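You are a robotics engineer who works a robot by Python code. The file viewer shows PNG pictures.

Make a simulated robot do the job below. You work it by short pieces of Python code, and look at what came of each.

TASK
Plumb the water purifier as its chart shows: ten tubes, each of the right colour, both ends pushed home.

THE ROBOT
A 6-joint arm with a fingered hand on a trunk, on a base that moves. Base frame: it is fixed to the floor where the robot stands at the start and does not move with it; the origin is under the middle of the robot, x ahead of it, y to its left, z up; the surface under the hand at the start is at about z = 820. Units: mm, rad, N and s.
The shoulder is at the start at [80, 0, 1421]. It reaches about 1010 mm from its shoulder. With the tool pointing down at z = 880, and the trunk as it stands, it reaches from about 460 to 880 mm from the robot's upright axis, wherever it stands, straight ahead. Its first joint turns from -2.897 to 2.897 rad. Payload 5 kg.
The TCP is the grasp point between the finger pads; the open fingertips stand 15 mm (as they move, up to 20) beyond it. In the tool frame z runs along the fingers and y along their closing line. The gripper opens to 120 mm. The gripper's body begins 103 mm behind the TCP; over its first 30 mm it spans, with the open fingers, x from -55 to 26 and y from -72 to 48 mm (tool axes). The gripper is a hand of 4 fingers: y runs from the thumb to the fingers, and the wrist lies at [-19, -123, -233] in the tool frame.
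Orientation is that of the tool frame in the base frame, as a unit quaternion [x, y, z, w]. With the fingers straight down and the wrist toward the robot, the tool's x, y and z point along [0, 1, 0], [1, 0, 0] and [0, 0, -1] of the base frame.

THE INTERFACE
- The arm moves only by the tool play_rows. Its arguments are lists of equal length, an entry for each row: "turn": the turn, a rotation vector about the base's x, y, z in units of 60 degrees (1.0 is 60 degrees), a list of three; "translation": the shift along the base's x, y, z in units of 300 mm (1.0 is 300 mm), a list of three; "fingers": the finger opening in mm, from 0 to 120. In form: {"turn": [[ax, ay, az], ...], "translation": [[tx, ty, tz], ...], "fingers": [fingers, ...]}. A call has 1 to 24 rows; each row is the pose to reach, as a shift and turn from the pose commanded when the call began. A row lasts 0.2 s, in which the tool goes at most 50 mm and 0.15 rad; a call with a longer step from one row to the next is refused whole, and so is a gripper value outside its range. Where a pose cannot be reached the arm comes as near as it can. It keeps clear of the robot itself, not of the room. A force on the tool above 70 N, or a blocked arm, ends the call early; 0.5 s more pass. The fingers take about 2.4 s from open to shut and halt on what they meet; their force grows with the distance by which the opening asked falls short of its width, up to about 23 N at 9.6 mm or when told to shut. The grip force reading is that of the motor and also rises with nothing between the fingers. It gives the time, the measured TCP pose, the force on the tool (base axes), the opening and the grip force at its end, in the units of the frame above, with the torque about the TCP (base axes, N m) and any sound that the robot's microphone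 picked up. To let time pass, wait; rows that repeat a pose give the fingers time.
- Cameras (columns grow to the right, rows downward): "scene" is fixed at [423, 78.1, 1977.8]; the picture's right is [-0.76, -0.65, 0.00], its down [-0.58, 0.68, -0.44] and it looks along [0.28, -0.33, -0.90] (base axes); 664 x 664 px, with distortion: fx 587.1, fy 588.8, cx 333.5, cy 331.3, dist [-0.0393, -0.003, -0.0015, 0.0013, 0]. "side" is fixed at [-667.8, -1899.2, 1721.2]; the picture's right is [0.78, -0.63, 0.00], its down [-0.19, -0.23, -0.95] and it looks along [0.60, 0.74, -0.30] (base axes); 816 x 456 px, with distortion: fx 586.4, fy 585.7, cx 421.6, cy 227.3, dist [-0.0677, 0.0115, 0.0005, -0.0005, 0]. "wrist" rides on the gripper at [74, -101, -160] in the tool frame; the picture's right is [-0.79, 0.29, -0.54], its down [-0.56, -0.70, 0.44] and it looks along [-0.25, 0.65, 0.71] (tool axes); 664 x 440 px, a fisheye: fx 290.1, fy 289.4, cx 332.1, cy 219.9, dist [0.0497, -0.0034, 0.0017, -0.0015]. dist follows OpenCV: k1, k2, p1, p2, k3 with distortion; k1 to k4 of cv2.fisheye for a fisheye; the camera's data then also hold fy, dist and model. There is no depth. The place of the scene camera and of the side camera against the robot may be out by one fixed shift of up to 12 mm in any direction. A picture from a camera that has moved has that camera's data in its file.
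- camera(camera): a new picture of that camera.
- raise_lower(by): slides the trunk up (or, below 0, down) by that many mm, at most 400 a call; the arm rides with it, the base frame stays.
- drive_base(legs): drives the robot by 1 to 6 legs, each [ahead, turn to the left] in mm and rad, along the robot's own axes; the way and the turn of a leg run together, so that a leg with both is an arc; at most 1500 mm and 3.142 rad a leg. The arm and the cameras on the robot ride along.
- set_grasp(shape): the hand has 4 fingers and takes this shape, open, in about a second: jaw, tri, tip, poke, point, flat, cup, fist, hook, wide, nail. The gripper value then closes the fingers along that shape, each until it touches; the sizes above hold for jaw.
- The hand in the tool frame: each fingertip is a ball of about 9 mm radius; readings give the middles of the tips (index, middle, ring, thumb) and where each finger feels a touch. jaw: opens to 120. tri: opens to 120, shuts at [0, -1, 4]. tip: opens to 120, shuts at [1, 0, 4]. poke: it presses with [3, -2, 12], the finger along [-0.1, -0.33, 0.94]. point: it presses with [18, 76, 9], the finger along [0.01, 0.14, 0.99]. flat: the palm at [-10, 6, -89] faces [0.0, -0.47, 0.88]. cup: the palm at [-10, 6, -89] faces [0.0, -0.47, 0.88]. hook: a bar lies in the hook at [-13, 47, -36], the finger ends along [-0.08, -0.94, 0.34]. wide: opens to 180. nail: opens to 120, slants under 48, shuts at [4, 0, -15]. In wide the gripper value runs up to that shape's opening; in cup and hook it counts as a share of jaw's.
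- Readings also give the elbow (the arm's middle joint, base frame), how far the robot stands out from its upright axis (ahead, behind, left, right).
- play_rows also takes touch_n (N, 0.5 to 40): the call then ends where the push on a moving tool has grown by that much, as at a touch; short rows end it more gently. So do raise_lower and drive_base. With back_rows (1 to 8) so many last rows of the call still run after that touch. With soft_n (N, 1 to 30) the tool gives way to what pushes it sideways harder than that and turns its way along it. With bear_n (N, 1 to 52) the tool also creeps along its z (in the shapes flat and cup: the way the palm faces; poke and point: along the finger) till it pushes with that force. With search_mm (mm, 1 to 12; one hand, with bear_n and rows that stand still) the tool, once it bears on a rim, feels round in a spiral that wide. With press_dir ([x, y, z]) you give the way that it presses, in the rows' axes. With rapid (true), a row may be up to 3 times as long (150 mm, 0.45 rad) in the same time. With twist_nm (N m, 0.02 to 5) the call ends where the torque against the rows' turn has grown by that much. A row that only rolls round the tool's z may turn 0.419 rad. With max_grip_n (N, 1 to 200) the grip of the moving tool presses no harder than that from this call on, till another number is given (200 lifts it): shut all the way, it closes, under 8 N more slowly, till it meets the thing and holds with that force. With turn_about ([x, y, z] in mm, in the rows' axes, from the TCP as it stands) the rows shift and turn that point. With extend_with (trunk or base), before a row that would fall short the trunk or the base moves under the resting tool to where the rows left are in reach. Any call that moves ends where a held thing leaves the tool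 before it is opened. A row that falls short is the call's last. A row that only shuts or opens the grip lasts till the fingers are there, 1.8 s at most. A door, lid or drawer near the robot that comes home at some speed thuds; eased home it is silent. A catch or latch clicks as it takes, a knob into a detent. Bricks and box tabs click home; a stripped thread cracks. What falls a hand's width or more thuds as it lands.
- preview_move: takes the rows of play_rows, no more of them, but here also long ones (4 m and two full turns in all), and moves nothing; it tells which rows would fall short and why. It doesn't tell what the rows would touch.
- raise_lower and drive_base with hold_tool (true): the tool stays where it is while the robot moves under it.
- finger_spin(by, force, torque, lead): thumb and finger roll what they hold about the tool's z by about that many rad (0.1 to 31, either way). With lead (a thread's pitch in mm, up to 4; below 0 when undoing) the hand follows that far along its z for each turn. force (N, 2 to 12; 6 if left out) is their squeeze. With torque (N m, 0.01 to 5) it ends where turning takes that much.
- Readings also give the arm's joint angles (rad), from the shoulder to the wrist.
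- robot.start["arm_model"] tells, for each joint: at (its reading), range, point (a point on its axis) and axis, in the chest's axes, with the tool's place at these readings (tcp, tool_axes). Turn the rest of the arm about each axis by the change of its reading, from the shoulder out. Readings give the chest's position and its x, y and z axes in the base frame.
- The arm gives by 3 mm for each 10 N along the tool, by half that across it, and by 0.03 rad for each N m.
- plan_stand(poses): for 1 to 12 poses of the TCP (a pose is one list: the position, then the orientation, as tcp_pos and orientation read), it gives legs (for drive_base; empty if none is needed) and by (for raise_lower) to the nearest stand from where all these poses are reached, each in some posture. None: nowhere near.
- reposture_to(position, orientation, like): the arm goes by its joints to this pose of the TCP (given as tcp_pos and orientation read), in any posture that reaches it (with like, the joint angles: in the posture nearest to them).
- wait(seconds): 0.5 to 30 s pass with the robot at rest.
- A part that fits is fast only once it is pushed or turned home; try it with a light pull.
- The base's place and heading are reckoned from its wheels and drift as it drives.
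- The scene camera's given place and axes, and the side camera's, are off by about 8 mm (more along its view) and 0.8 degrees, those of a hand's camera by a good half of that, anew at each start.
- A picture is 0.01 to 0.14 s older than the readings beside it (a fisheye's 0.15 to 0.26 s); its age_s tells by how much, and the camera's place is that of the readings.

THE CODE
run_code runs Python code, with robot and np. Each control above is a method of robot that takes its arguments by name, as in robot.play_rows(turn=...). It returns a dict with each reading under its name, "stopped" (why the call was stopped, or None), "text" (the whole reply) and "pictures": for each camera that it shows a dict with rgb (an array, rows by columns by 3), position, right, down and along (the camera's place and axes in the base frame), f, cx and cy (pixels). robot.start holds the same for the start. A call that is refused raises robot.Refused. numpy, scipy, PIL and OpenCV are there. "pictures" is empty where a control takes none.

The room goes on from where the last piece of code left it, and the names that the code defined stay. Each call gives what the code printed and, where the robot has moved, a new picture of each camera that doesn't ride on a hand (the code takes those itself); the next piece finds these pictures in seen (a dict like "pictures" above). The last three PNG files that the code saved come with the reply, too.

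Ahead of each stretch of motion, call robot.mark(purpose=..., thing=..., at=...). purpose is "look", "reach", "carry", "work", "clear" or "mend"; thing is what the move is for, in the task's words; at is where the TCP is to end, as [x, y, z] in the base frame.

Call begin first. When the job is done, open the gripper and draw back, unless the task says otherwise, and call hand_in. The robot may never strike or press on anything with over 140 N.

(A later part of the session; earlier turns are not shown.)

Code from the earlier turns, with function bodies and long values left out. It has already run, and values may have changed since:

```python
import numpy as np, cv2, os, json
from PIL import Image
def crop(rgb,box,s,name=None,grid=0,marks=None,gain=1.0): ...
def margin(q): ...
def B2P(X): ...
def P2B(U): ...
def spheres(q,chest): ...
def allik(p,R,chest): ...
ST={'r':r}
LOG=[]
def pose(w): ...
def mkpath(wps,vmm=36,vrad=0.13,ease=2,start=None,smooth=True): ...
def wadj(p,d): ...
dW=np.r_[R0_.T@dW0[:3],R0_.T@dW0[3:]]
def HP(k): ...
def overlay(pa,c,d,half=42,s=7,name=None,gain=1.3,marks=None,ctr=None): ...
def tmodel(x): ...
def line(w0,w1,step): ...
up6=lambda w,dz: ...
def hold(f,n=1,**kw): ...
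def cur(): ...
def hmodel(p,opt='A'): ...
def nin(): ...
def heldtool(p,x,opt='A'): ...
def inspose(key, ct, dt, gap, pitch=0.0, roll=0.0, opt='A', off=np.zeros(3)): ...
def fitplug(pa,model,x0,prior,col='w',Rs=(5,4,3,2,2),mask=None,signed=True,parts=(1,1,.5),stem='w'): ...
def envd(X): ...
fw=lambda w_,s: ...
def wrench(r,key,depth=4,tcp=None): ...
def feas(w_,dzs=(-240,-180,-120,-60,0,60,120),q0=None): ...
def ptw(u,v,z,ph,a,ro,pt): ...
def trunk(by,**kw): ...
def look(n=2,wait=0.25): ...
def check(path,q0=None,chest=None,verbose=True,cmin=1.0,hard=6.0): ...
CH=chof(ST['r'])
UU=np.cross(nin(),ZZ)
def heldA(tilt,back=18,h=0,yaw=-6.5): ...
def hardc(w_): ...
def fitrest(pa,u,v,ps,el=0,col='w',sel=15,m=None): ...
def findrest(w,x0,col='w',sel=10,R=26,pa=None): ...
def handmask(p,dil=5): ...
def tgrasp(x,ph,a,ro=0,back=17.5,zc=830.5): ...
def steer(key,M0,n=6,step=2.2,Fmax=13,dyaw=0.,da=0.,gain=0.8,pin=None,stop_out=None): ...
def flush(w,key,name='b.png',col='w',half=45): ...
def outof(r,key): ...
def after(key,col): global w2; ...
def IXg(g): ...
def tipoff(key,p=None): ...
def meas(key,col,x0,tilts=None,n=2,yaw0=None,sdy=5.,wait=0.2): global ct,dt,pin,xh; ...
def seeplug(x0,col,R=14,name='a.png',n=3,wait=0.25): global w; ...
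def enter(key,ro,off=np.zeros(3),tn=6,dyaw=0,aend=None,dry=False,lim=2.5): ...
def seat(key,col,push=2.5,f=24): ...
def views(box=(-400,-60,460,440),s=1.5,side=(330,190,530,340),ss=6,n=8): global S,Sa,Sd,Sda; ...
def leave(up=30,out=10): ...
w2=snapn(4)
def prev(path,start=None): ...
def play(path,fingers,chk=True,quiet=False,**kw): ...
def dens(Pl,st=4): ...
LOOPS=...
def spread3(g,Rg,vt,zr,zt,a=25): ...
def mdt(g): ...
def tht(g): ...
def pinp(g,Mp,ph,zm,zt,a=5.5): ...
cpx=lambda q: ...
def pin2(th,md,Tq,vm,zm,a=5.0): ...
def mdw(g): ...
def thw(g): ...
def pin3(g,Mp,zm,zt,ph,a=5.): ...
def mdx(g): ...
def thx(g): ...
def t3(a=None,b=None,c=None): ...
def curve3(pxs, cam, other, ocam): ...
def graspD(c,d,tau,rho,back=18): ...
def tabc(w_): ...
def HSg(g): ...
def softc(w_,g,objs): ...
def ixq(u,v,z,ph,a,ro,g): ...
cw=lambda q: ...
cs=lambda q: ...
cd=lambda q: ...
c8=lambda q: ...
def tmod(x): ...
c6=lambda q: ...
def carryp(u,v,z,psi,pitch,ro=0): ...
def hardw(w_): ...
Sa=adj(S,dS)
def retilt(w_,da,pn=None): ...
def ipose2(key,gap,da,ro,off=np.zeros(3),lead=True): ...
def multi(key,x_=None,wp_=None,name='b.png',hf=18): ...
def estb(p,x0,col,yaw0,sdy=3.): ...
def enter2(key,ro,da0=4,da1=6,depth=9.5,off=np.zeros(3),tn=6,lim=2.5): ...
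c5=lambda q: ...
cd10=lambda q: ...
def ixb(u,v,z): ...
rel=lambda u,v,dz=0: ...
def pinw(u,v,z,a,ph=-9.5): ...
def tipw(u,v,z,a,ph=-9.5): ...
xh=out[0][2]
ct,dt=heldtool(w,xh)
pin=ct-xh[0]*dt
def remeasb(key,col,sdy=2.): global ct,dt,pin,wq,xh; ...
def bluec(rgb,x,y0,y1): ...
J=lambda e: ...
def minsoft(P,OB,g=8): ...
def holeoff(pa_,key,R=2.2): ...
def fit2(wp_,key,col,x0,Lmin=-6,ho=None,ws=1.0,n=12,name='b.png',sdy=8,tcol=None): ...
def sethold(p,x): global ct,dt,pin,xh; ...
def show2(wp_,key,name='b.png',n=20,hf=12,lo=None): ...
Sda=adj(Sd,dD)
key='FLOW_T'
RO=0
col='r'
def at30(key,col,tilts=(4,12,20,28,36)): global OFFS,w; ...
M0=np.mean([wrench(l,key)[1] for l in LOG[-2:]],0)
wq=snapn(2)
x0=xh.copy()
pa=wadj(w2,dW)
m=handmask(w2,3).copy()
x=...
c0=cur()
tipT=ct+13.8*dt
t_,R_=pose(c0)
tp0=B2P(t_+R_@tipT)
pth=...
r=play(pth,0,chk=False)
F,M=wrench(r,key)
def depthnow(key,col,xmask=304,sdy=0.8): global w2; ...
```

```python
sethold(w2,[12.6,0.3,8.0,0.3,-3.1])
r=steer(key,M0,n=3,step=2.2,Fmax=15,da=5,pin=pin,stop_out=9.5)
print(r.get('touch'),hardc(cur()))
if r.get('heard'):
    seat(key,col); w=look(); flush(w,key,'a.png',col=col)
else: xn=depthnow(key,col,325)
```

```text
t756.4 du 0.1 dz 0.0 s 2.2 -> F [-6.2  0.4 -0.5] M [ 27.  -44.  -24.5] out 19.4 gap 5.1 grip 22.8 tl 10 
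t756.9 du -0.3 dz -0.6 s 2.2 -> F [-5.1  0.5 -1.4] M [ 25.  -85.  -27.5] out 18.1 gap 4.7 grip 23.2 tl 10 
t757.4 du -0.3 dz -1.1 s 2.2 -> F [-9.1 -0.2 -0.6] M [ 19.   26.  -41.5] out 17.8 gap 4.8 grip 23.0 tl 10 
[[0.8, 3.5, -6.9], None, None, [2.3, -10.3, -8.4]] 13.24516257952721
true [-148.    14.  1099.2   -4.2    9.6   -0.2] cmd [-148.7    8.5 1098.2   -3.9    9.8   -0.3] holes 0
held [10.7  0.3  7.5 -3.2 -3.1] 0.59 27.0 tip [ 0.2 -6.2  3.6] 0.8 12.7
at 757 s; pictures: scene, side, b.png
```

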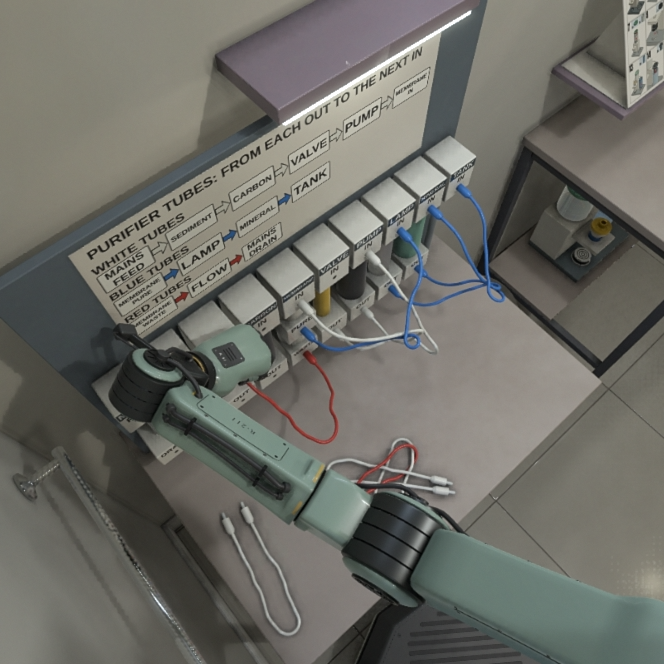

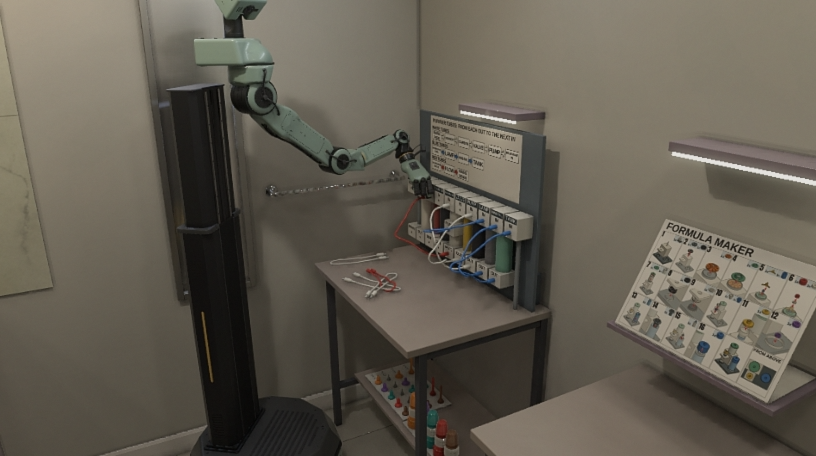

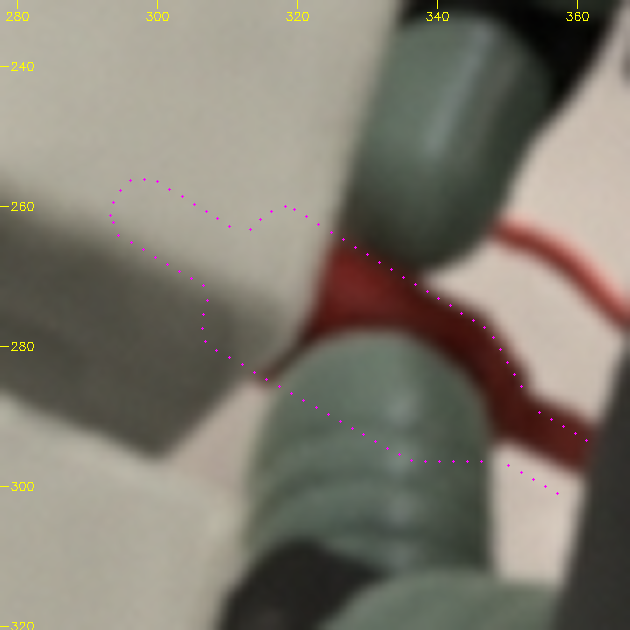

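```python
r=steer(key,M0,n=6,step=2.4,Fmax=17,pin=pin,stop_out=10.0)
print(r.get('touch'),hardc(cur()))
if r.get('heard'):
    seat(key,col); w=look(); flush(w,key,'a.png',col=col)
else: xn=depthnow(key,col,325)
```

```text
t757.9 du -0.5 dz 0.3 s 2.4 -> F [-10.3  -1.9   0.6] M [ -6.  -48.   -8.5] out 15.9 gap 4.7 grip 22.9 tl 11 
t758.6 du -0.1 dz -0.6 s 2.4 -> F [-9.7 -1.   0.6] M [ 37.  -10.  -54.5] out 13.3 gap 4.6 grip 23.2 tl 11 
t759.0 du -0.7 dz -0.1 s 2.4 -> F [-10.6  -1.5   0.4] M [  7.  -40.   -9.5] out 11.7 gap 4.7 grip 23.3 tl 11 snap
[[2.8, 4.0, -8.2], None, None, [0.1, -8.7, -8.7]] 6.04181008917201
t759.4 at [-147.2    6.1 1100.2   -4.4    9.5   -0. ] F [ 1.9 16.2  1.1] gap 4.7 grip 23.1 tips [7.4, 10.2, -14.1] [2.2, -15.9, -15.4] touch [[3.7, 3.9, -7.8], None, None, [0.0, -8.2, -8.8]] {'stops so far': '1, the hardest at 90 N'}
t760.2 at [-147.7    8.8 1098.8   -4.4    9.7   -0. ] F [ 1.7 -6.3  0.9] gap 5.0 grip 23.5 tips [7.4, 10.2, -14.1] [6.3, -15.4, -15.9] touch [[5.7, 3.5, -8.0], None, None, [4.7, -9.7, -8.8]] {'stops so far': '1, the hardest at 90 N'}
t760.8 at [-148.1    9.5 1099.4   -4.3    9.6    0.1] F [1.4 0.  1.7] gap 7.0 grip 0.0 tips [7.2, 10.9, -14.9] [6.2, -16.7, -15.6] touch [[5.9, 4.3, -11.4], None, None, [6.0, -8.4, -10.7]] {'stops so far': '1, the hardest at 90 N'}
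t761.5 at [-150.5    9.8 1097.7   -4.2    9.6   -0. ] F [ 0.3  0.8 -0.4] mean [ 0.1 -0.1  0.4] gap 25.8 grip 0.0 tips [3.5, 22.1, -15.4] [2.2, -22.9, -15.7] {'stops so far': '1, the hardest at 90 N'}
FLOW_T pushed -16.2 pulled 6.3 out at pull 12.3
true [-149.9   11.  1097.7   -4.1    9.6   -0.2] cmd [-149.6    9.7 1097.9   -3.9    9.8   -0.3] holes 0
FLOW_T shoulder stands out by -1.9 [-0.2 -1.9 -0.2 -0.9  0.7] 0.88 37.0
at 761 s; pictures: scene, side, a.png
```

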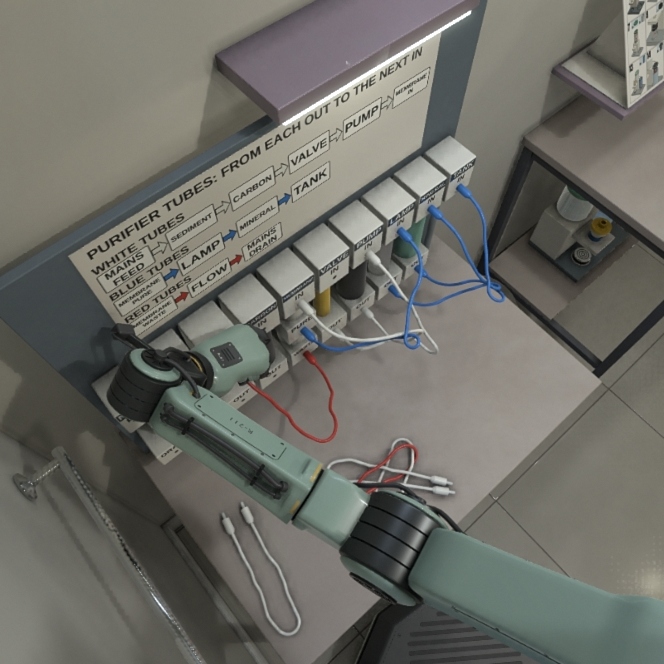

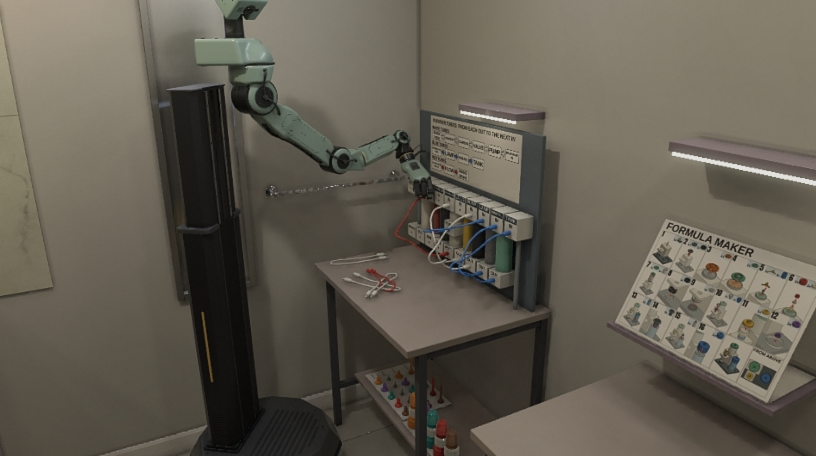

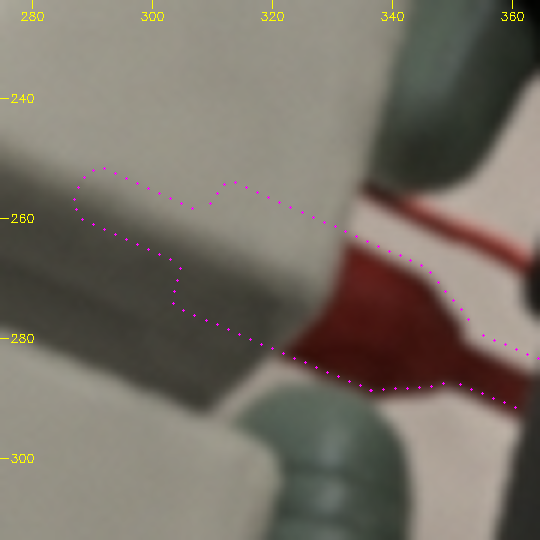

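```python
ST['cmd']=w['true'].copy()
views((-400,-20,200,440),1.8,side=(320,180,470,310),ss=7,n=10)
xa,inf=fitrest(Sa,-269,138,-7,0,col='w',sel=3); print(xa.round(1),inf['rms'],inf['W'])
xb,inf=fitrest(Sa,-309,130,-7,0,col='w',sel=3); print(xb.round(1),inf['rms'],inf['W'])
print(HSg(24).round(0)); print(HSg(70)[12:].round(0))
Image.fromarray(crop(Sa['rgb'],(230,330,370,470),6,gain=1.3,grid=10)).save('a.png')
```

```text
[-271.2  136.9  827.3  -10.9    0.1] 0.4 35.0
[-310.5  129.2  827.3  -10.3    0.1] 0.4 36.0
[[  75. -107. -168.   14.]
 [  45.  -90. -175.   10.]
 [ -19. -123. -233.   58.]
 [ -19.  -95. -195.   42.]
 [ -19.  -68. -160.   40.]
 [   0.  -40. -130.   28.]
 [ -35.  -40. -130.   26.]
 [   3.  -10. -110.   25.]
 [ -35.  -10. -110.   25.]
 [   5.   25.  -92.   22.]
 [ -15.   25.  -92.   22.]
 [ -38.   22.  -92.   22.]
 [   3.  -52.  -95.   22.]
 [   2.  -48.  -60.   16.]
 [   0.  -42.  -18.   12.]
 [   4.   58.  -44.   12.]
 [   2.   40.  -17.   10.]
 [ -14.   38.  -42.   11.]
 [ -13.   12.  -38.   10.]
 [ -12.   -4.  -50.    9.]
 [ -36.   36.  -44.   11.]
 [ -35.    8.  -45.   10.]
 [ -34.   -8.  -62.    9.]
 [   4.   21.  -15.    9.]
 [   0.  -21.  -15.    9.]]
[[  3. -52. -95.  22.]
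 [  2. -55. -57.  16.]
 [  0. -55. -19.  12.]
 [  4.  62. -45.  12.]
 [  2.  55. -19.  10.]
 [-14.  38. -42.  11.]
 [-13.  12. -38.  10.]
 [-12.  -4. -50.   9.]
 [-36.  36. -44.  11.]
 [-35.   8. -45.  10.]
 [-34.  -8. -62.   9.]
 [  0.  44.   3.   9.]
 [  0. -44.   3.   9.]]
at 761 s; pictures: b.png, c.png, a.png
```

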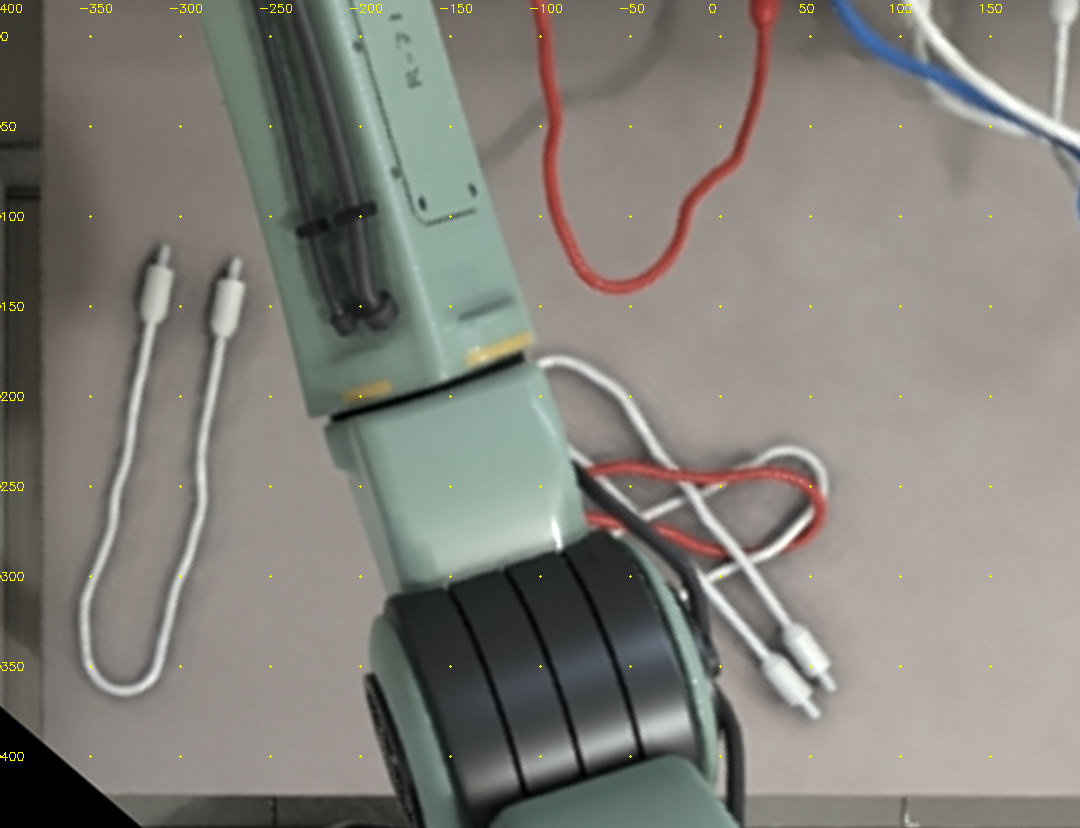

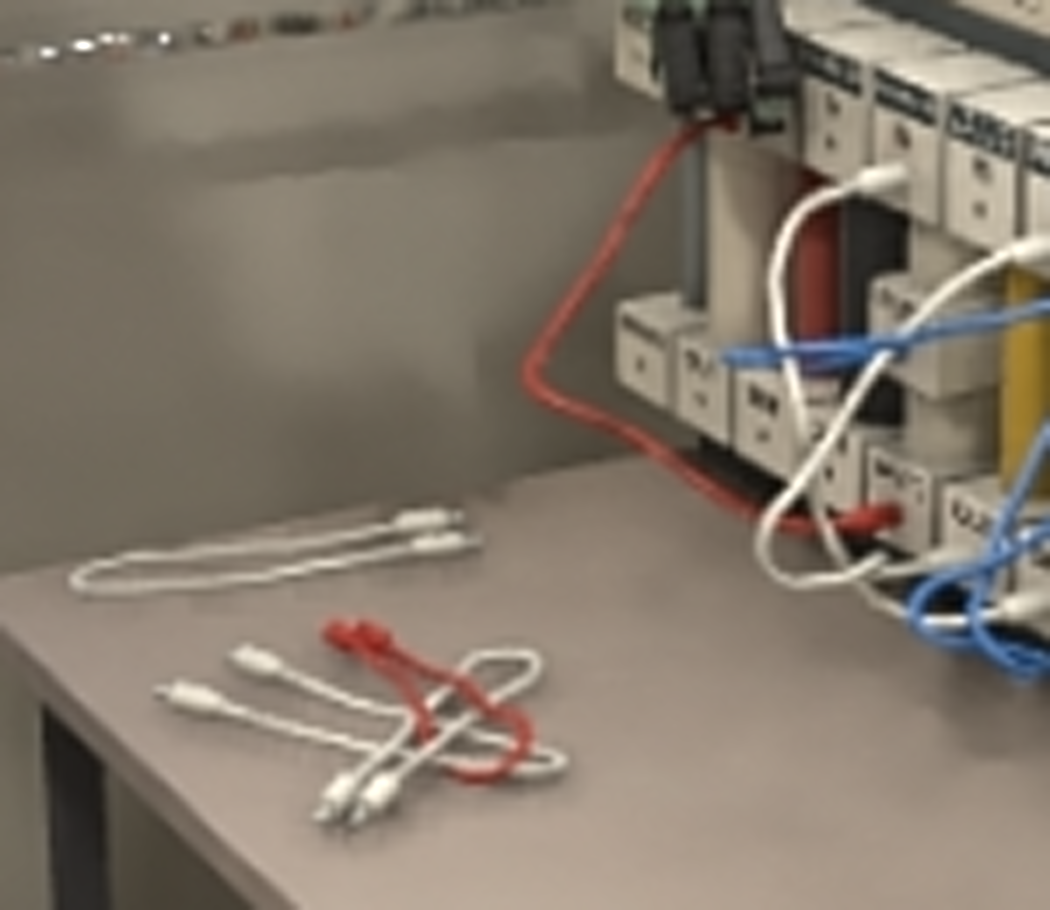

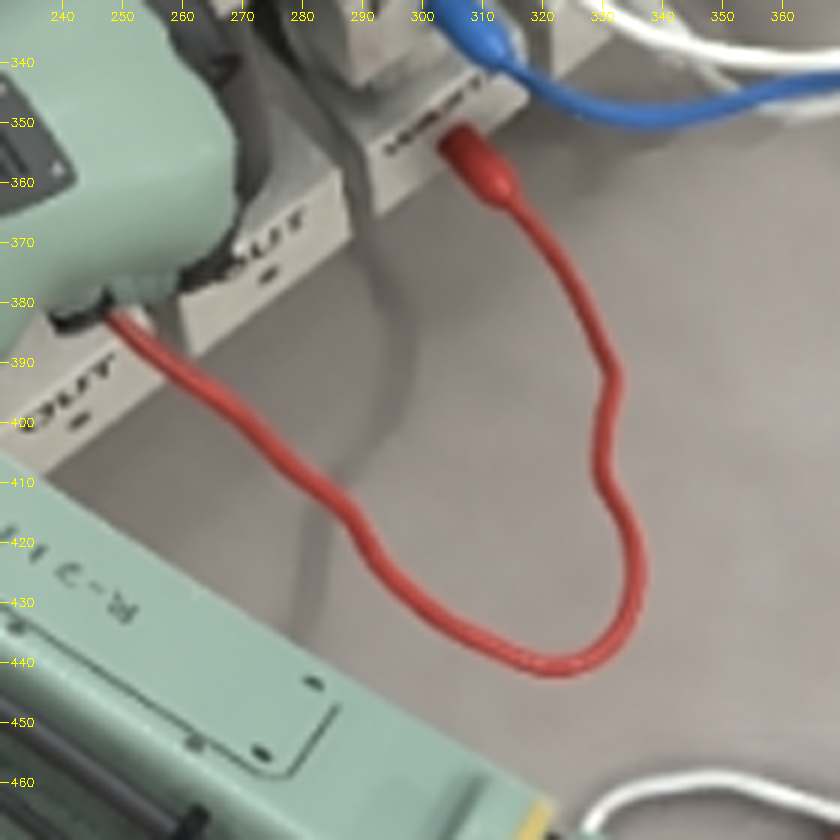

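```python
ru=curve3([(249,382),(262,394),(276,406),(288,416),(296,428),(308,437),(322,441)],Sa,np.array([(420,197.5),(412.5,206),(405.3,217.5),(397.5,229.6),(395.3,234)],float),Sda)
rl=curve3([(333,435),(336,423),(330,407),(331,392),(324,376),(314,363)],Sa,np.array([(395.3,234),(399.6,238),(408.2,241.3),(419.6,249.2),(431,255),(441,254.3)],float),Sda); print(ru,rl)
LOOPS['R1']=dens(np.r_[[[-150.7,0,1110]],ru[:,:3],rl[:,:3],[[3.4,0,910]]],3)
key='CARB_B'
for ro in (-8,-20,-30,-40):
  for tl,yw in ((26,-8),(18,-3),(24,-3)):
    c_,d_=heldA(tl,17,2,yw); p_=inspose(key,c_,d_,-13.8,roll=ro); print(ro,tl,yw,softc(p_,8,{'R1':LOOPS['R1']}),'|',softc(fw(p_,-44),8,{'R1':LOOPS['R1']}),feas(p_,dzs=(-100,-50,0)))
c_,d_=tmodel(xb); tw=np.array([B2P(c_-s*d_) for s in np.arange(-12,60,2.)]); rr=np.interp(np.arange(-12,60,2.),[-12,-0.1,0,22.5,29,60],[2.85,2.85,7.1,7.1,2.9,2.9])
for dph in (-8,0,8,16):
    g=tgrasp(xa,xa[3]+dph,27,0,back=17.5); H_=HSg(24); p,R=pose(g); U=B2P(p+H_[:,:3]@R.T); D=np.linalg.norm(U[:,None]-tw[None],axis=2)-rr[None]-H_[:,3:]; print(dph,D.min().round(1),np.unravel_index(D.argmin(),D.shape),feas(g,dzs=(-100,-50,0,130)))
```

```text
[[-147.   47. 1098.    0.]
 [-141.   70. 1081.    0.]
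 [-133.   94. 1060.    0.]
 [-126.  114. 1041.    0.]
 [-125.  133. 1017.    0.]
 [-117.  153. 1000.    0.]
 [-102.  171.  989.    0.]] [[-80. 175. 988.   0.]
 [-60. 160. 977.   0.]
 [-43. 124. 953.   0.]
 [-18.  97. 932.   0.]
 [ -1.  57. 912.   0.]
 [  2.  23. 909.   1.]]
-8 26 -8 R1:10(4) tab 74 hard 5 | R1:-4(11) tab 74 hard 41  -100:m0.30j4c4q7=1.9 -50:m0.38j4c4q7=2.0 0:m0.48j4c4q7=2.1
-8 18 -3 R1:3(4) tab 75 hard -5 | R1:-10(6) tab 75 hard 29  -100:m0.26j4c-5q7=1.7 -50:m0.34j4c-5q7=1.8 0:m0.44j4c-5q7=1.9
-8 24 -3 R1:2(4) tab 74 hard 7 | R1:-9(6) tab 74 hard 44  -100:m0.32j4c7q7=1.8 -50:m0.41j4c7q7=1.9 0:m0.50j4c7q7=2.0
-20 26 -8 R1:28(20) tab 66 hard -4 | R1:6(11) tab 66 hard 40  -100:m0.33j4c-4q7=1.9 -50:m0.40j4c-4q7=2.1 0:m0.48j4c-4q7=2.2
-20 18 -3 R1:28(16) tab 66 hard -18 | R1:5(20) tab 66 hard 26  -100:m0.29j4c-18q7=1.8 -50:m0.36j4c-18q7=1.9 0:m0.45j4c-18q7=2.1
-20 24 -3 R1:27(20) tab 66 hard -1 | R1:3(11) tab 66 hard 43  -100:m0.36j4c-1q7=1.8 -50:m0.42j4c-1q7=2.0 0:m0.50j4c-1q7=2.1
-30 26 -8 R1:32(20) tab 59 hard 2 | R1:9(20) tab 59 hard 43  -100:m0.35j4c2q7=2.0 -50:m0.40j4c2q7=2.2 0:m0.43j2c2q7=2.4
-30 18 -3 R1:34(16) tab 60 hard -11 | R1:8(20) tab 60 hard 29  -100:m0.31j4c-11q7=1.8 -50:m0.37j4c-11q7=2.0 0:m0.38j2c-11q7=2.2
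-30 24 -3 R1:32(20) tab 59 hard 5 | R1:6(20) tab 59 hard 46  -100:m0.37j4c5q7=1.9 -50:m0.42j4c5q7=2.0 0:m0.49j4c5q7=2.2
-40 26 -8 R1:36(20) tab 53 hard 10 | R1:11(20) tab 53 hard 45  -100:m0.35j4c4q7=2.1 -50:m0.38j4c4q7=2.3 0:--
-40 18 -3 R1:41(16) tab 54 hard -1 | R1:12(20) tab 54 hard 34  -100:m0.31j4c-1q7=1.9 -50:m0.36j4c-1q7=2.2 0:--
-40 24 -3 R1:37(20) tab 53 hard 12 | R1:9(20) tab 53 hard 48  -100:m0.38j4c7q7=2.0 -50:m0.41j4c7q7=2.1 0:--
-8 -15.5 (np.int64(14), np.int64(14))  -100:m-0.00j4c11q7=2.5 -50:m0.10j4c11q7=2.6 0:m0.23j4c11q7=2.7 130:--
0 -15.6 (np.int64(14), np.int64(17))  -100:m0.06j4c23q7=2.3 -50:m0.16j4c23q7=2.4 0:m0.27j4c23q7=2.5 130:--
8 -13.0 (np.int64(14), np.int64(18))  -100:m0.13j4c37q7=2.2 -50:m0.23j4c37q7=2.3 0:m0.34j4c37q7=2.4 130:--
16 -10.9 (np.int64(14), np.int64(23))  -100:m0.21j4c38q7=2.1 -50:m0.31j4c38q7=2.2 0:m0.41j4c38q7=2.3 130:m0.34j5c38q7=2.7
at 761 s; pictures: none, as the robot has not moved
```

```python
print([ (g_,IXg(g_).round(1)) for g_ in (24,36,48,56,64,70)])
def THg(g): x=IXg(g).copy(); x[1]=-(9+g/2)-0.8; x[0]-=0.7; x[2]-=1.3; return x
ca,da_=tmodel(xa); cb,db_=tmodel(xb)
mid=(B2P(ca-13*da_)+B2P(cb-21*db_))/2; print(mid)
T0=ptw(mid[0],mid[1],832.0,-8,24,-4,THg(68)); print(T0.round(1))
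for dz_,ch in ((30,-58),(90,2),(150,62),(220,132)):
    p=up6(T0,dz_); print(dz_,feas(p,dzs=(ch,)),softc(p,68,{'R1':LOOPS['R1']}))
top=up6(T0,220); c0=cur()
P=mkpath([leave(18,10)+[0,0,0,0,6,0],[-165,90,1135,0,24,0],[-235,150,1110,-4,26,-2],top],vmm=32)
for p in P: print(p.round(0),softc(p,40,{'R1':LOOPS['R1']}))
check(P); prev(P)
```

```text
[(24, array([  3.8,  21. , -14.8])), (36, array([  3. ,  27. , -14.8])), (48, array([  2.2,  33. , -13.3])), (56, array([ 1.5, 37. , -6.6])), (64, array([ 0.8, 41. , -0.6])), (70, array([ 0.3, 44. ,  3. ]))]
[-293.97  149.77  827.31]
[-250.7  155.8  835.6   -8.    24.    -4. ]
30  -58:m0.03j4c8q7=2.2 R1:104(15) tab 31 hard 8
90  2:m0.03j4c-42q7=2.2 R1:71(15) tab 91 hard -42
150  62:m0.03j4c-20q7=2.2 R1:69(16) tab 151 hard -20
220  132:m0.03j4c37q7=2.2 R1:83(23) tab 221 hard 37
[-150.   17. 1104.   -4.   12.   -0.] R1:19(23) tab 289 hard 28
[-152.   32. 1115.   -3.   16.   -0.] R1:26(23) tab 300 hard 51
[-158.   58. 1126.   -2.   20.   -0.] R1:36(23) tab 310 hard 83
[-169.   84. 1130.   -1.   23.   -0.] R1:50(23) tab 313 hard 111
[-186.  107. 1127.   -1.   24.   -1.] R1:63(23) tab 310 hard 125
[-207.  126. 1120.   -2.   25.   -1.] R1:74(16) tab 303 hard 100
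[-226.  141. 1105.   -4.   25.   -2.] R1:84(16) tab 287 hard 75
[-241.  151. 1082.   -6.   25.   -3.] R1:89(16) tab 264 hard 54
[-248.  155. 1065.   -7.   24.   -4.] R1:91(16) tab 246 hard 42
[-251.  156. 1056.   -8.   24.   -4.] R1:91(16) tab 237 hard 37
rows 10 ik True margin (0.03, 4, 9) hard (27.5, 9, 'front', 0) fingers (12.9, 14, 'front', 0) dq 0.20 q_end [-0.5   0.44  1.39 -0.85 -1.98  2.18]
every row is in reach
fingertips at the last pose, as now bent (base frame): [[642.0, 6.0, 1074.0], [620.0, 42.0, 1105.0], [597.0, 51.0, 1106.0], [653.0, 49.0, 1072.0]]
at 761 s; pictures: scene, side
```

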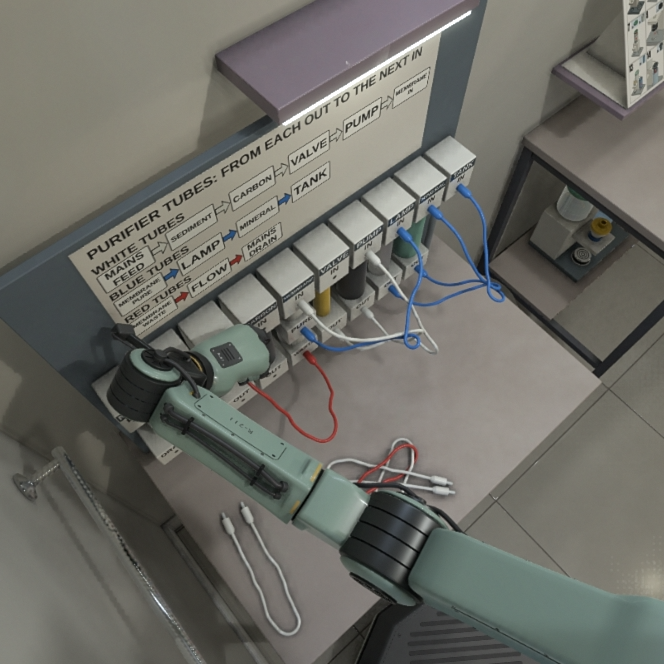

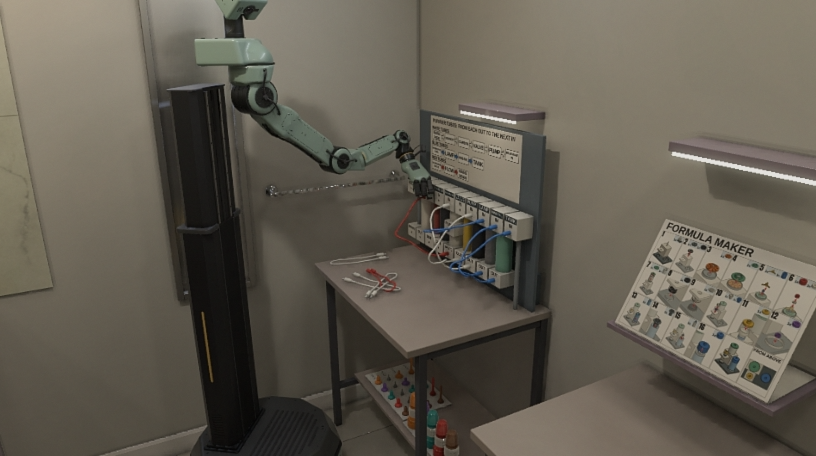

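```python
def col_clear(p0,dzs,ch0):
    o=[]
    for dz in dzs:
        ch=CH+[0,0,ch0+dz]; p=up6(p0,dz); q=allik(*pose(p),ch)
        if q is None: return None
        S_=spheres(q,ch); D=envd(S_[:,:3])-S_[:,3:]; o.append(D.min())
    return round(min(o)),round(margin(q).min(),2)
T0=ptw(mid[0],mid[1],832.0,12,27,-2,THg(68)); print(T0.round(1),feas(T0,dzs=(-58,)),feas(up6(T0,22),dzs=(-58,)))
for u,v,ph in ((-215,170,15),(-215,170,30),(-225,190,30),(-235,170,40),(-205,200,20)):
    p0=np.array([u,v,1065,ph,28,0.]); print(u,v,ph,col_clear(p0,np.arange(0,-191,-20),132),minsoft([up6(p0,z) for z in np.arange(0,-191,-20)],{'R1':LOOPS['R1']},60))
```

```text
[-251.2  140.7  834.1   12.    27.    -2. ]  -58:m0.35j4c58q7=2.0  -58:m0.31j4c43q7=1.9
-215 170 15 (55, np.float64(0.31)) 24
-215 170 30 (69, np.float64(0.49)) 19
-225 190 30 (69, np.float64(0.46)) 36
-235 170 40 (69, np.float64(0.58)) 39
-205 200 20 (69, np.float64(0.35)) 31
at 761 s; pictures: none, as the robot has not moved
```

```python
top=np.array([-224,183,1068,20,28,0.]); print(col_clear(top,np.arange(0,-191,-20),132))
P=mkpath([leave(18,10)+[0,0,0,0,6,0],[-160,90,1135,2,24,0],[-212,165,1115,14,27,0],top],vmm=34); print(minsoft(P[2:],{'R1':LOOPS['R1']},40)); rp=prev(P)
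if 'every row' not in rp['text']: raise RuntimeError
robot.mark(purpose='clear',thing='red tube at FLOW IN',at=P2B(P[2][:3]).tolist())
r=play(P[:3],26)
robot.mark(purpose='reach',thing='first end of a white tube',at=P2B(T0[:3]).tolist())
r=play(P[3:],np.linspace(34,68,len(P)-3).round(0).tolist())
r=trunk(-190)
r=play(mkpath([up6(T0,17)],vmm=22,ease=1),68)
w=look(3); ST['cmd']=w['true'].copy()
xa=findrest(w,xa,col='w',sel=3,R=10); 
t_,R_=pose(w['true']); T=np.array(w['r']['fingertips']); print(T[[0,3]],[B2P(t_+R_@x).round(1) for x in T[[0,3]]])
overlay(w['cam'],*tmodel(xa),name='a.png',gain=1.3,half=80,s=4)
```

```text
(60, np.float64(0.34))
40
every row is in reach
fingertips at the last pose, as now bent (base frame): [[621.0, -20.0, 1085.0], [582.0, -1.0, 1116.0], [558.0, -4.0, 1115.0], [610.0, 24.0, 1086.0]]
rows 3 ik True margin (0.14, 4, 2) hard (28.2, 9, 'front', 0) fingers (13.4, 14, 'front', 0) dq 0.23 q_end [-0.24  0.53  1.5  -0.77 -1.87  1.77]
t762.6 at [-154.6   62.8 1129.4   -0.4   21.1    0.3] F [-0.5 -0.3  0.8] gap 25.2 grip 0.1 tips [3.5, 22.1, -15.4] [2.2, -22.9, -15.7] {'stops so far': '1, the hardest at 90 N'}
rows 6 ik True margin (0.15, 4, 0) hard (111.4, 2, 'bar', 5) fingers (93.4, 16, 'front', 0) dq 0.16 q_end [-0.43  0.12  1.9  -0.74 -1.66  1.75]
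t764.3 at [-221.9  180.9 1068.9   19.7   28.1    0.6] F [-0.  -1.  -0.1] gap 63.7 grip 0.0 tips [-0.1, 41.2, 0.1] [-2.0, -44.2, -0.5] {'stops so far': '1, the hardest at 90 N'}
t767.2 at [-221.3  180.9  879.1   19.7   28.1    0.6] F [0.2 0.2 0.5] gap 68.9 grip 0.0 tips [0.5, 42.7, 0.7] [0.4, -44.4, 0.9] {'stops so far': '1, the hardest at 90 N'}
rows 4 ik True margin (0.33, 4, 3) hard (46.4, 2, 'bar', 3) fingers (34.1, 14, 'table', 3) dq 0.11 q_end [-0.47  0.28  1.58 -0.81 -1.68  1.95]
t768.3 at [-249.5  138.6  852.8   11.9   27.2   -1.4] F [-0.3 -0.5  0.6] gap 68.9 grip 0.1 tips [0.5, 42.7, 0.7] [0.4, -44.4, 0.9] {'stops so far': '1, the hardest at 90 N'}
true [-248.9  141.5  853.1   11.9   26.7   -1.8] cmd [-251.2  140.7  851.1   12.    27.    -2. ] holes 4
plug [-271.8  135.3  827.5   -9.9    0.4] score 14.5 0.52 43.0
[[  0.5  42.7   0.7]
 [  0.4 -44.4   0.9]] [array([-207.3,  131.9,  854. ]), array([-292.5,  149.9,  851.1])]
at 768 s; pictures: scene, side, a.png
```

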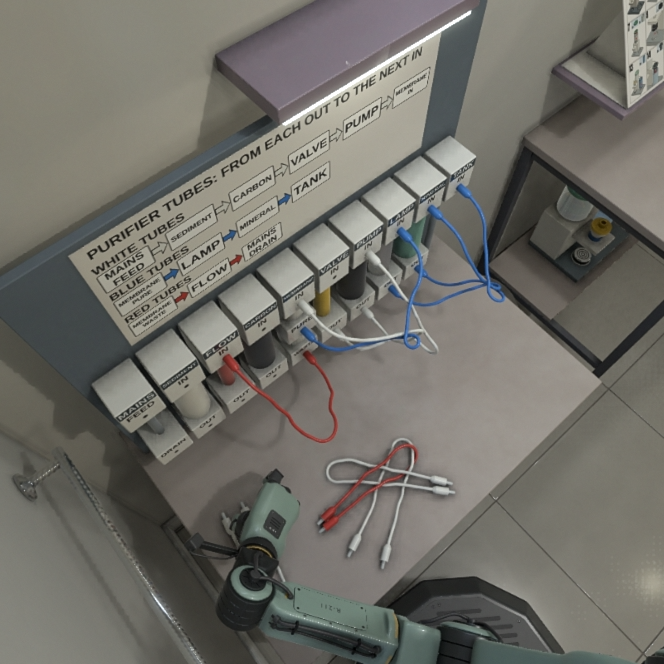

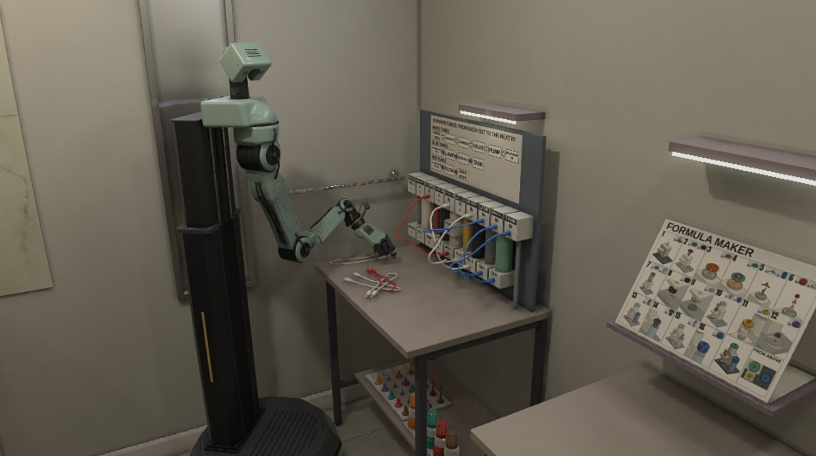

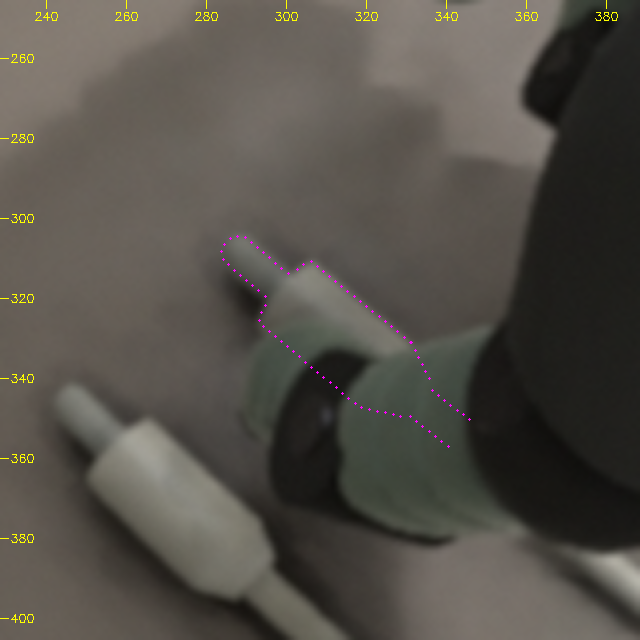

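```python
th=np.array([0.4,-44.4,0.9])
A0=ptw(-294,149.5,833.8,12,27,-2,th); A1=ptw(-260,153,833.8,6,27,-2,th)
robot.mark(purpose='work',thing='first end of a white tube, nudged clear of its twin',at=P2B(A1[:3]).tolist())
r=play(line(cur(),A0,4.5),68,touch_n=4,chk=False)
if r['stopped']: raise RuntimeError('thumb landed on something')
x0=np.array([-239,141,827.3,-16,0.]); g=tgrasp(x0,-18,27,0,back=17.5); print(feas(up6(g,16),dzs=(-58,)))
P1=mkpath([A1],vmm=10,ease=1); B1=ptw(-267,153,848,2,27,-1,th)
P2=mkpath([B1,up6(g,18)],vmm=11,vrad=0.1,ease=1,start=A1)
r=play(np.r_[P1,P2],[68]*(len(P1)+1)+np.linspace(62,28,len(P2)-1).round(0).tolist(),chk=False)
if r['finger_gap']>31: r=hold(28,1)
x1=seeplug(x0,'w',R=20)
xb=findrest(w,xb,col='w',sel=3,R=14)
```

```text
t769.6 at [-250.9  138.   834.4   11.9   27.3   -1.8] F [-0.   0.4 -1.1] gap 68.9 grip 0.0 tips [0.5, 42.7, 0.7] [0.4, -44.4, 0.9] {'stops so far': '1, the hardest at 90 N'}
 -58:m0.05j4c40q7=2.4
t772.3 at [-242.4  152.3  830.6  -18.3   27.4    0.1] F [-0.1  0.6  0.4] gap 33.2 grip 0.1 tips [4.1, 22.4, -15.8] [3.1, -26.0, -17.2] {'stops so far': '1, the hardest at 90 N'}
t772.8 at [-242.5  152.   830.8  -18.2   27.5    0.1] F [ 0.  -0.4 -0.5] mean [-0.1 -0.1  0. ] gap 28.3 grip 0.0 tips [3.3, 21.6, -15.3] [3.0, -23.5, -15.7] {'stops so far': '1, the hardest at 90 N'}
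true [-242.   153.1  831.4  -18.3   27.5   -0.2] cmd [-241.4  154.7  832.7  -18.    27.     0. ] holes 3
tips [array([-222.9,  163.8,  846.5]), array([-265.8,  150.1,  846.6])]
plug [-239.4  145.   827.3  -23.7   -0.7] score 18.0 0.72 59.0
in tool (back,y,h,tilt,yaw) [12.7 -0.  19.7 28.3  5.4]
plug [-310.5  128.   827.9  -11.5    1.1] score 26.2 0.94 120.0
at 773 s; pictures: scene, side, a.png
```

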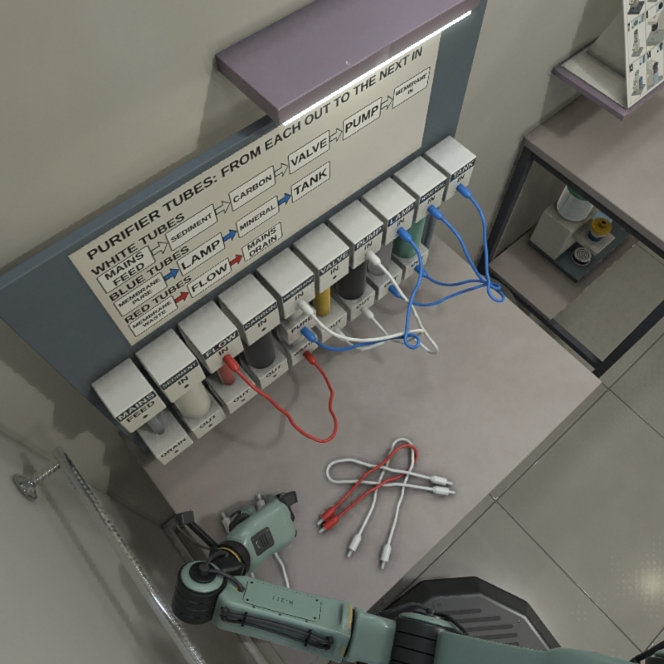

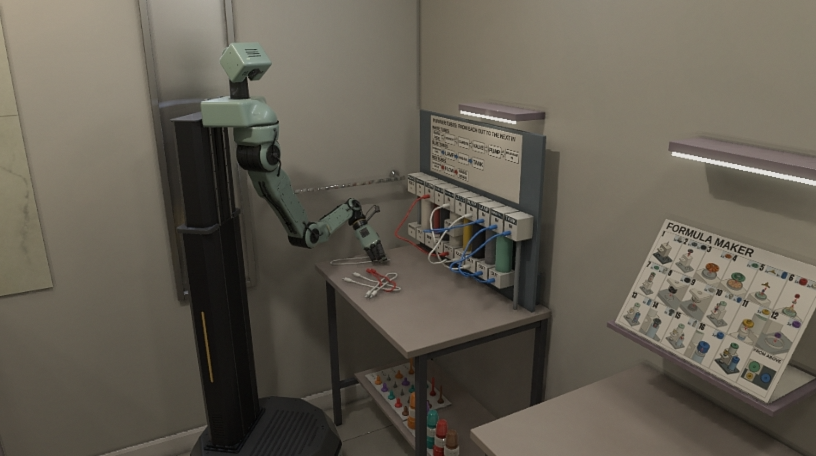

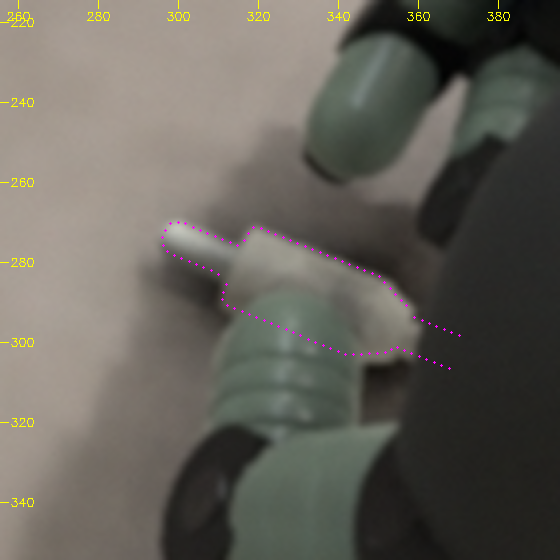

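```python
for ph in (-26,-22): print(ph,feas(tgrasp(x1,ph,33,0,back=18),dzs=(-58,)),feas(up6(tgrasp(x1,ph,33,0,back=18),15),dzs=(-58,)))
g=tgrasp(x1,-23,33,0,back=18); print(g.round(1))
robot.mark(purpose='reach',thing='first end of a white tube',at=P2B(g[:3]).tolist())
r=play(np.r_[line(cur(),up6(g,8),4),line(up6(g,8),up6(g,4),2),line(up6(g,4),up6(g,-5),1.4)],26,touch_n=2.5,chk=False)
if r['tcp_pos'][2]>819.5: raise RuntimeError('stopped high')
r=hold(0,1,bear_n=4,press_dir=[0,0,-1],max_grip_n=200); ST['cmd']=None
key='CARB_B'; RO=-40; col='g'
robot.mark(purpose='carry',thing='first end of a white tube',at=(HP(key)-35*nin()).tolist())
c0=cur(); r=play(mkpath([c0+[2,-6,14,0,0,0],c0+[14,-30,30,10,0,0]],vmm=12,ease=1),0,chk=False)
w=meas(key,col,np.array([17.8,1,1.5,30,-6.]),tilts=(14,22,30,38))
overlay(wadj(w,dW),*hmodel(w)(xh),name='a.png',half=50,s=6,gain=1.4)
```

```text
-26  -58:m0.06j4c23q7=2.7  -58:m0.03j4c23q7=2.7
-22  -58:m0.09j4c28q7=2.6  -58:m0.06j4c28q7=2.6
[-243.4  157.   815.2  -23.    33.     0. ]
t775.4 at [-242.2  156.1  816.5  -22.4   32.6    0.4] F [0.4 0.  2.2] gap 26.9 grip 0.1 tips [4.8, 23.4, -15.4] [2.2, -23.4, -16.4] touch [None, None, [-44.9, 29.5, -33.7], None] STOP stopped in row 10: the force on the tool changed by as much as was asked; the commanded pose now lies on the r {'stops so far': '1, the hardest at 90 N'}
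t777.5 at [-243.4  156.9  815.   -22.6   32.8    0.5] F [-0.2 -0.5  3.7] gap 7.5 grip 23.1 tips [8.8, 10.3, -15.5] [3.3, -16.5, -16.8] touch [[6.8, 5.0, -11.8], None, [-43.5, 20.9, -34.4], [7.5, -9.2, -11.8]] {'stops so far': '1, the hardest at 90 N'}
t779.0 at [-229.1  126.8  843.6  -12.8   32.6    0.4] F [ 0.3 -0.3  0.4] gap 6.6 grip 13.9 tips [6.5, 11.2, -14.2] [3.3, -16.5, -16.8] touch [[4.8, 6.1, -12.4], None, None, [3.8, -9.3, -13.8]] {'stops so far': '1, the hardest at 90 N'}
true [-229.   126.7  843.1  -13.    32.7    0.1] cmd [-229.4  126.9  845.   -12.6   32.8    0.5] holes 4
held [15.9  0.6  2.1 30.3 -5.7] yaws [np.float64(-5.7), np.float64(-5.7), np.float64(-5.6)] 0.6 33.0 tl 6.6 gap 6.6 grip 13.9
at 779 s; pictures: scene, side, a.png
```

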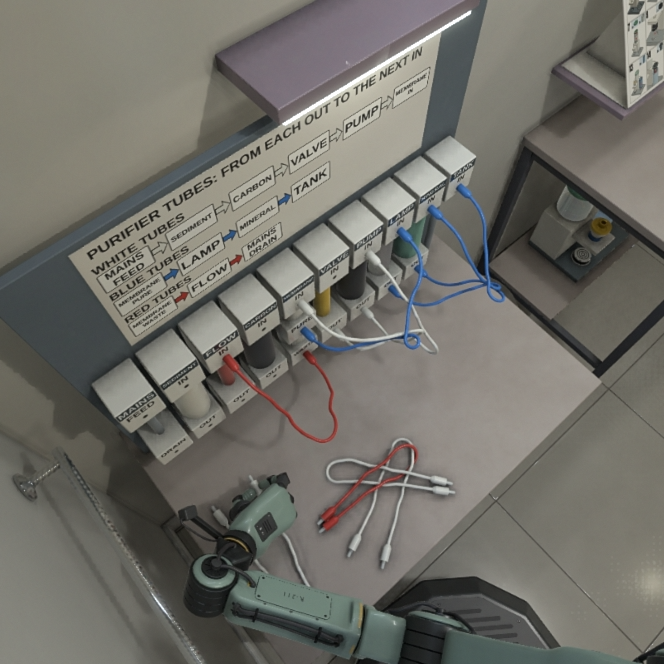

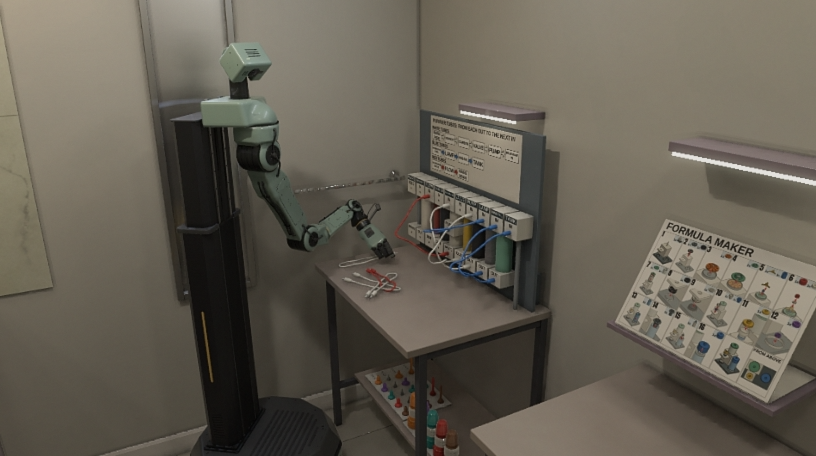

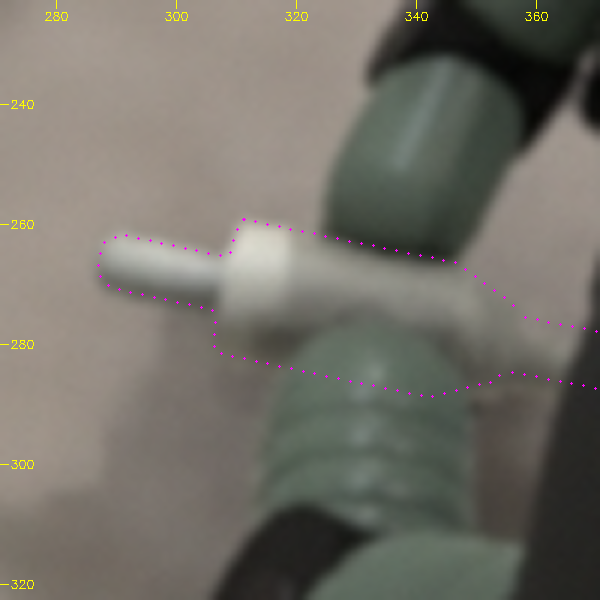

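```python
ST['cmd']=w['true'].copy()
wp=[carryp(-195,85,880,-3,3,-12),carryp(-120,58,890,0,3,-36),ipose2(key,28,2,RO,lead=False)]
P=mkpath(wp,vmm=26,vrad=0.1)
for p in P: print(p.round(0),softc(p,8,{'R1':LOOPS['R1']}))
rp=prev(P)
if 'every row' not in rp['text']: raise RuntimeError
if minsoft(P,{'R1':LOOPS['R1']})<3: raise RuntimeError('R1')
r=play(P,0)
at30(key,col)
```

```text
[-224.  121.  846.  -13.   33.   -1.] R1:96(9) tab 27 hard 47
[-214.  110.  851.  -12.   33.   -4.] R1:86(9) tab 30 hard 50
[-198.   95.  858.  -11.   33.   -9.] R1:73(9) tab 34 hard 57
[-181.   83.  864.  -10.   33.  -15.] R1:64(9) tab 36 hard 66
[-164.   73.  869.   -9.   33.  -20.] R1:57(9) tab 36 hard 77
[-147.   66.  872.   -8.   33.  -25.] R1:51(10) tab 36 hard 80
[-127.   60.  876.   -8.   34.  -30.] R1:43(10) tab 36 hard 70
[-105.   55.  883.   -7.   34.  -34.] R1:37(10) tab 39 hard 64
[-84.  50. 891.  -7.  35. -37.] R1:29(20) tab 44 hard 61
[-70.  47. 897.  -7.  36. -39.] R1:16(20) tab 49 hard 61
[-63.  46. 900.  -7.  37. -40.] R1:9(20) tab 52 hard 62
every row is in reach
fingertips at the last pose, as now bent (base frame): [[729.0, -173.0, 919.0], [692.0, -130.0, 938.0], [669.0, -127.0, 931.0], [730.0, -152.0, 903.0]]
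rows 11 ik True margin (0.18, 4, 0) hard (46.8, 2, 'bar', 0) fingers (28.4, 14, 'table', 0) dq 0.08 q_end [-0.26  0.47  1.02 -1.46 -1.58  2.13]
t781.7 at [-62.4  45.9 902.5  -7.1  36.9 -39.2] F [-0.6  0.7 -1.1] gap 6.6 grip 15.3 tips [4.5, 10.1, -14.6] [2.5, -16.2, -17.6] touch [[2.7, 5.0, -12.0], None, None, [2.2, -8.9, -13.4]] {'stops so far': '1, the hardest at 90 N'}
true [-61.7  45.9 900.4  -7.   36.2 -39.8] cmd [-62.5  46.2 900.   -7.5  37.  -39.6] holes 2
held [16.2  0.6  2.8 20.5 -8.1] yaws [np.float64(-8.1), np.float64(-8.1), np.float64(-8.1)] 0.61 29.0 tl 4.3 gap 6.6 grip 15.3
(array([-3.3, 28.9,  2.1]), np.float64(-9.4), np.float64(6.6)) ['FLOW_B', 'CARB_B']
hole off [-0.06 -0.  ]
at 784 s; pictures: scene, side, a.png, b.png
```

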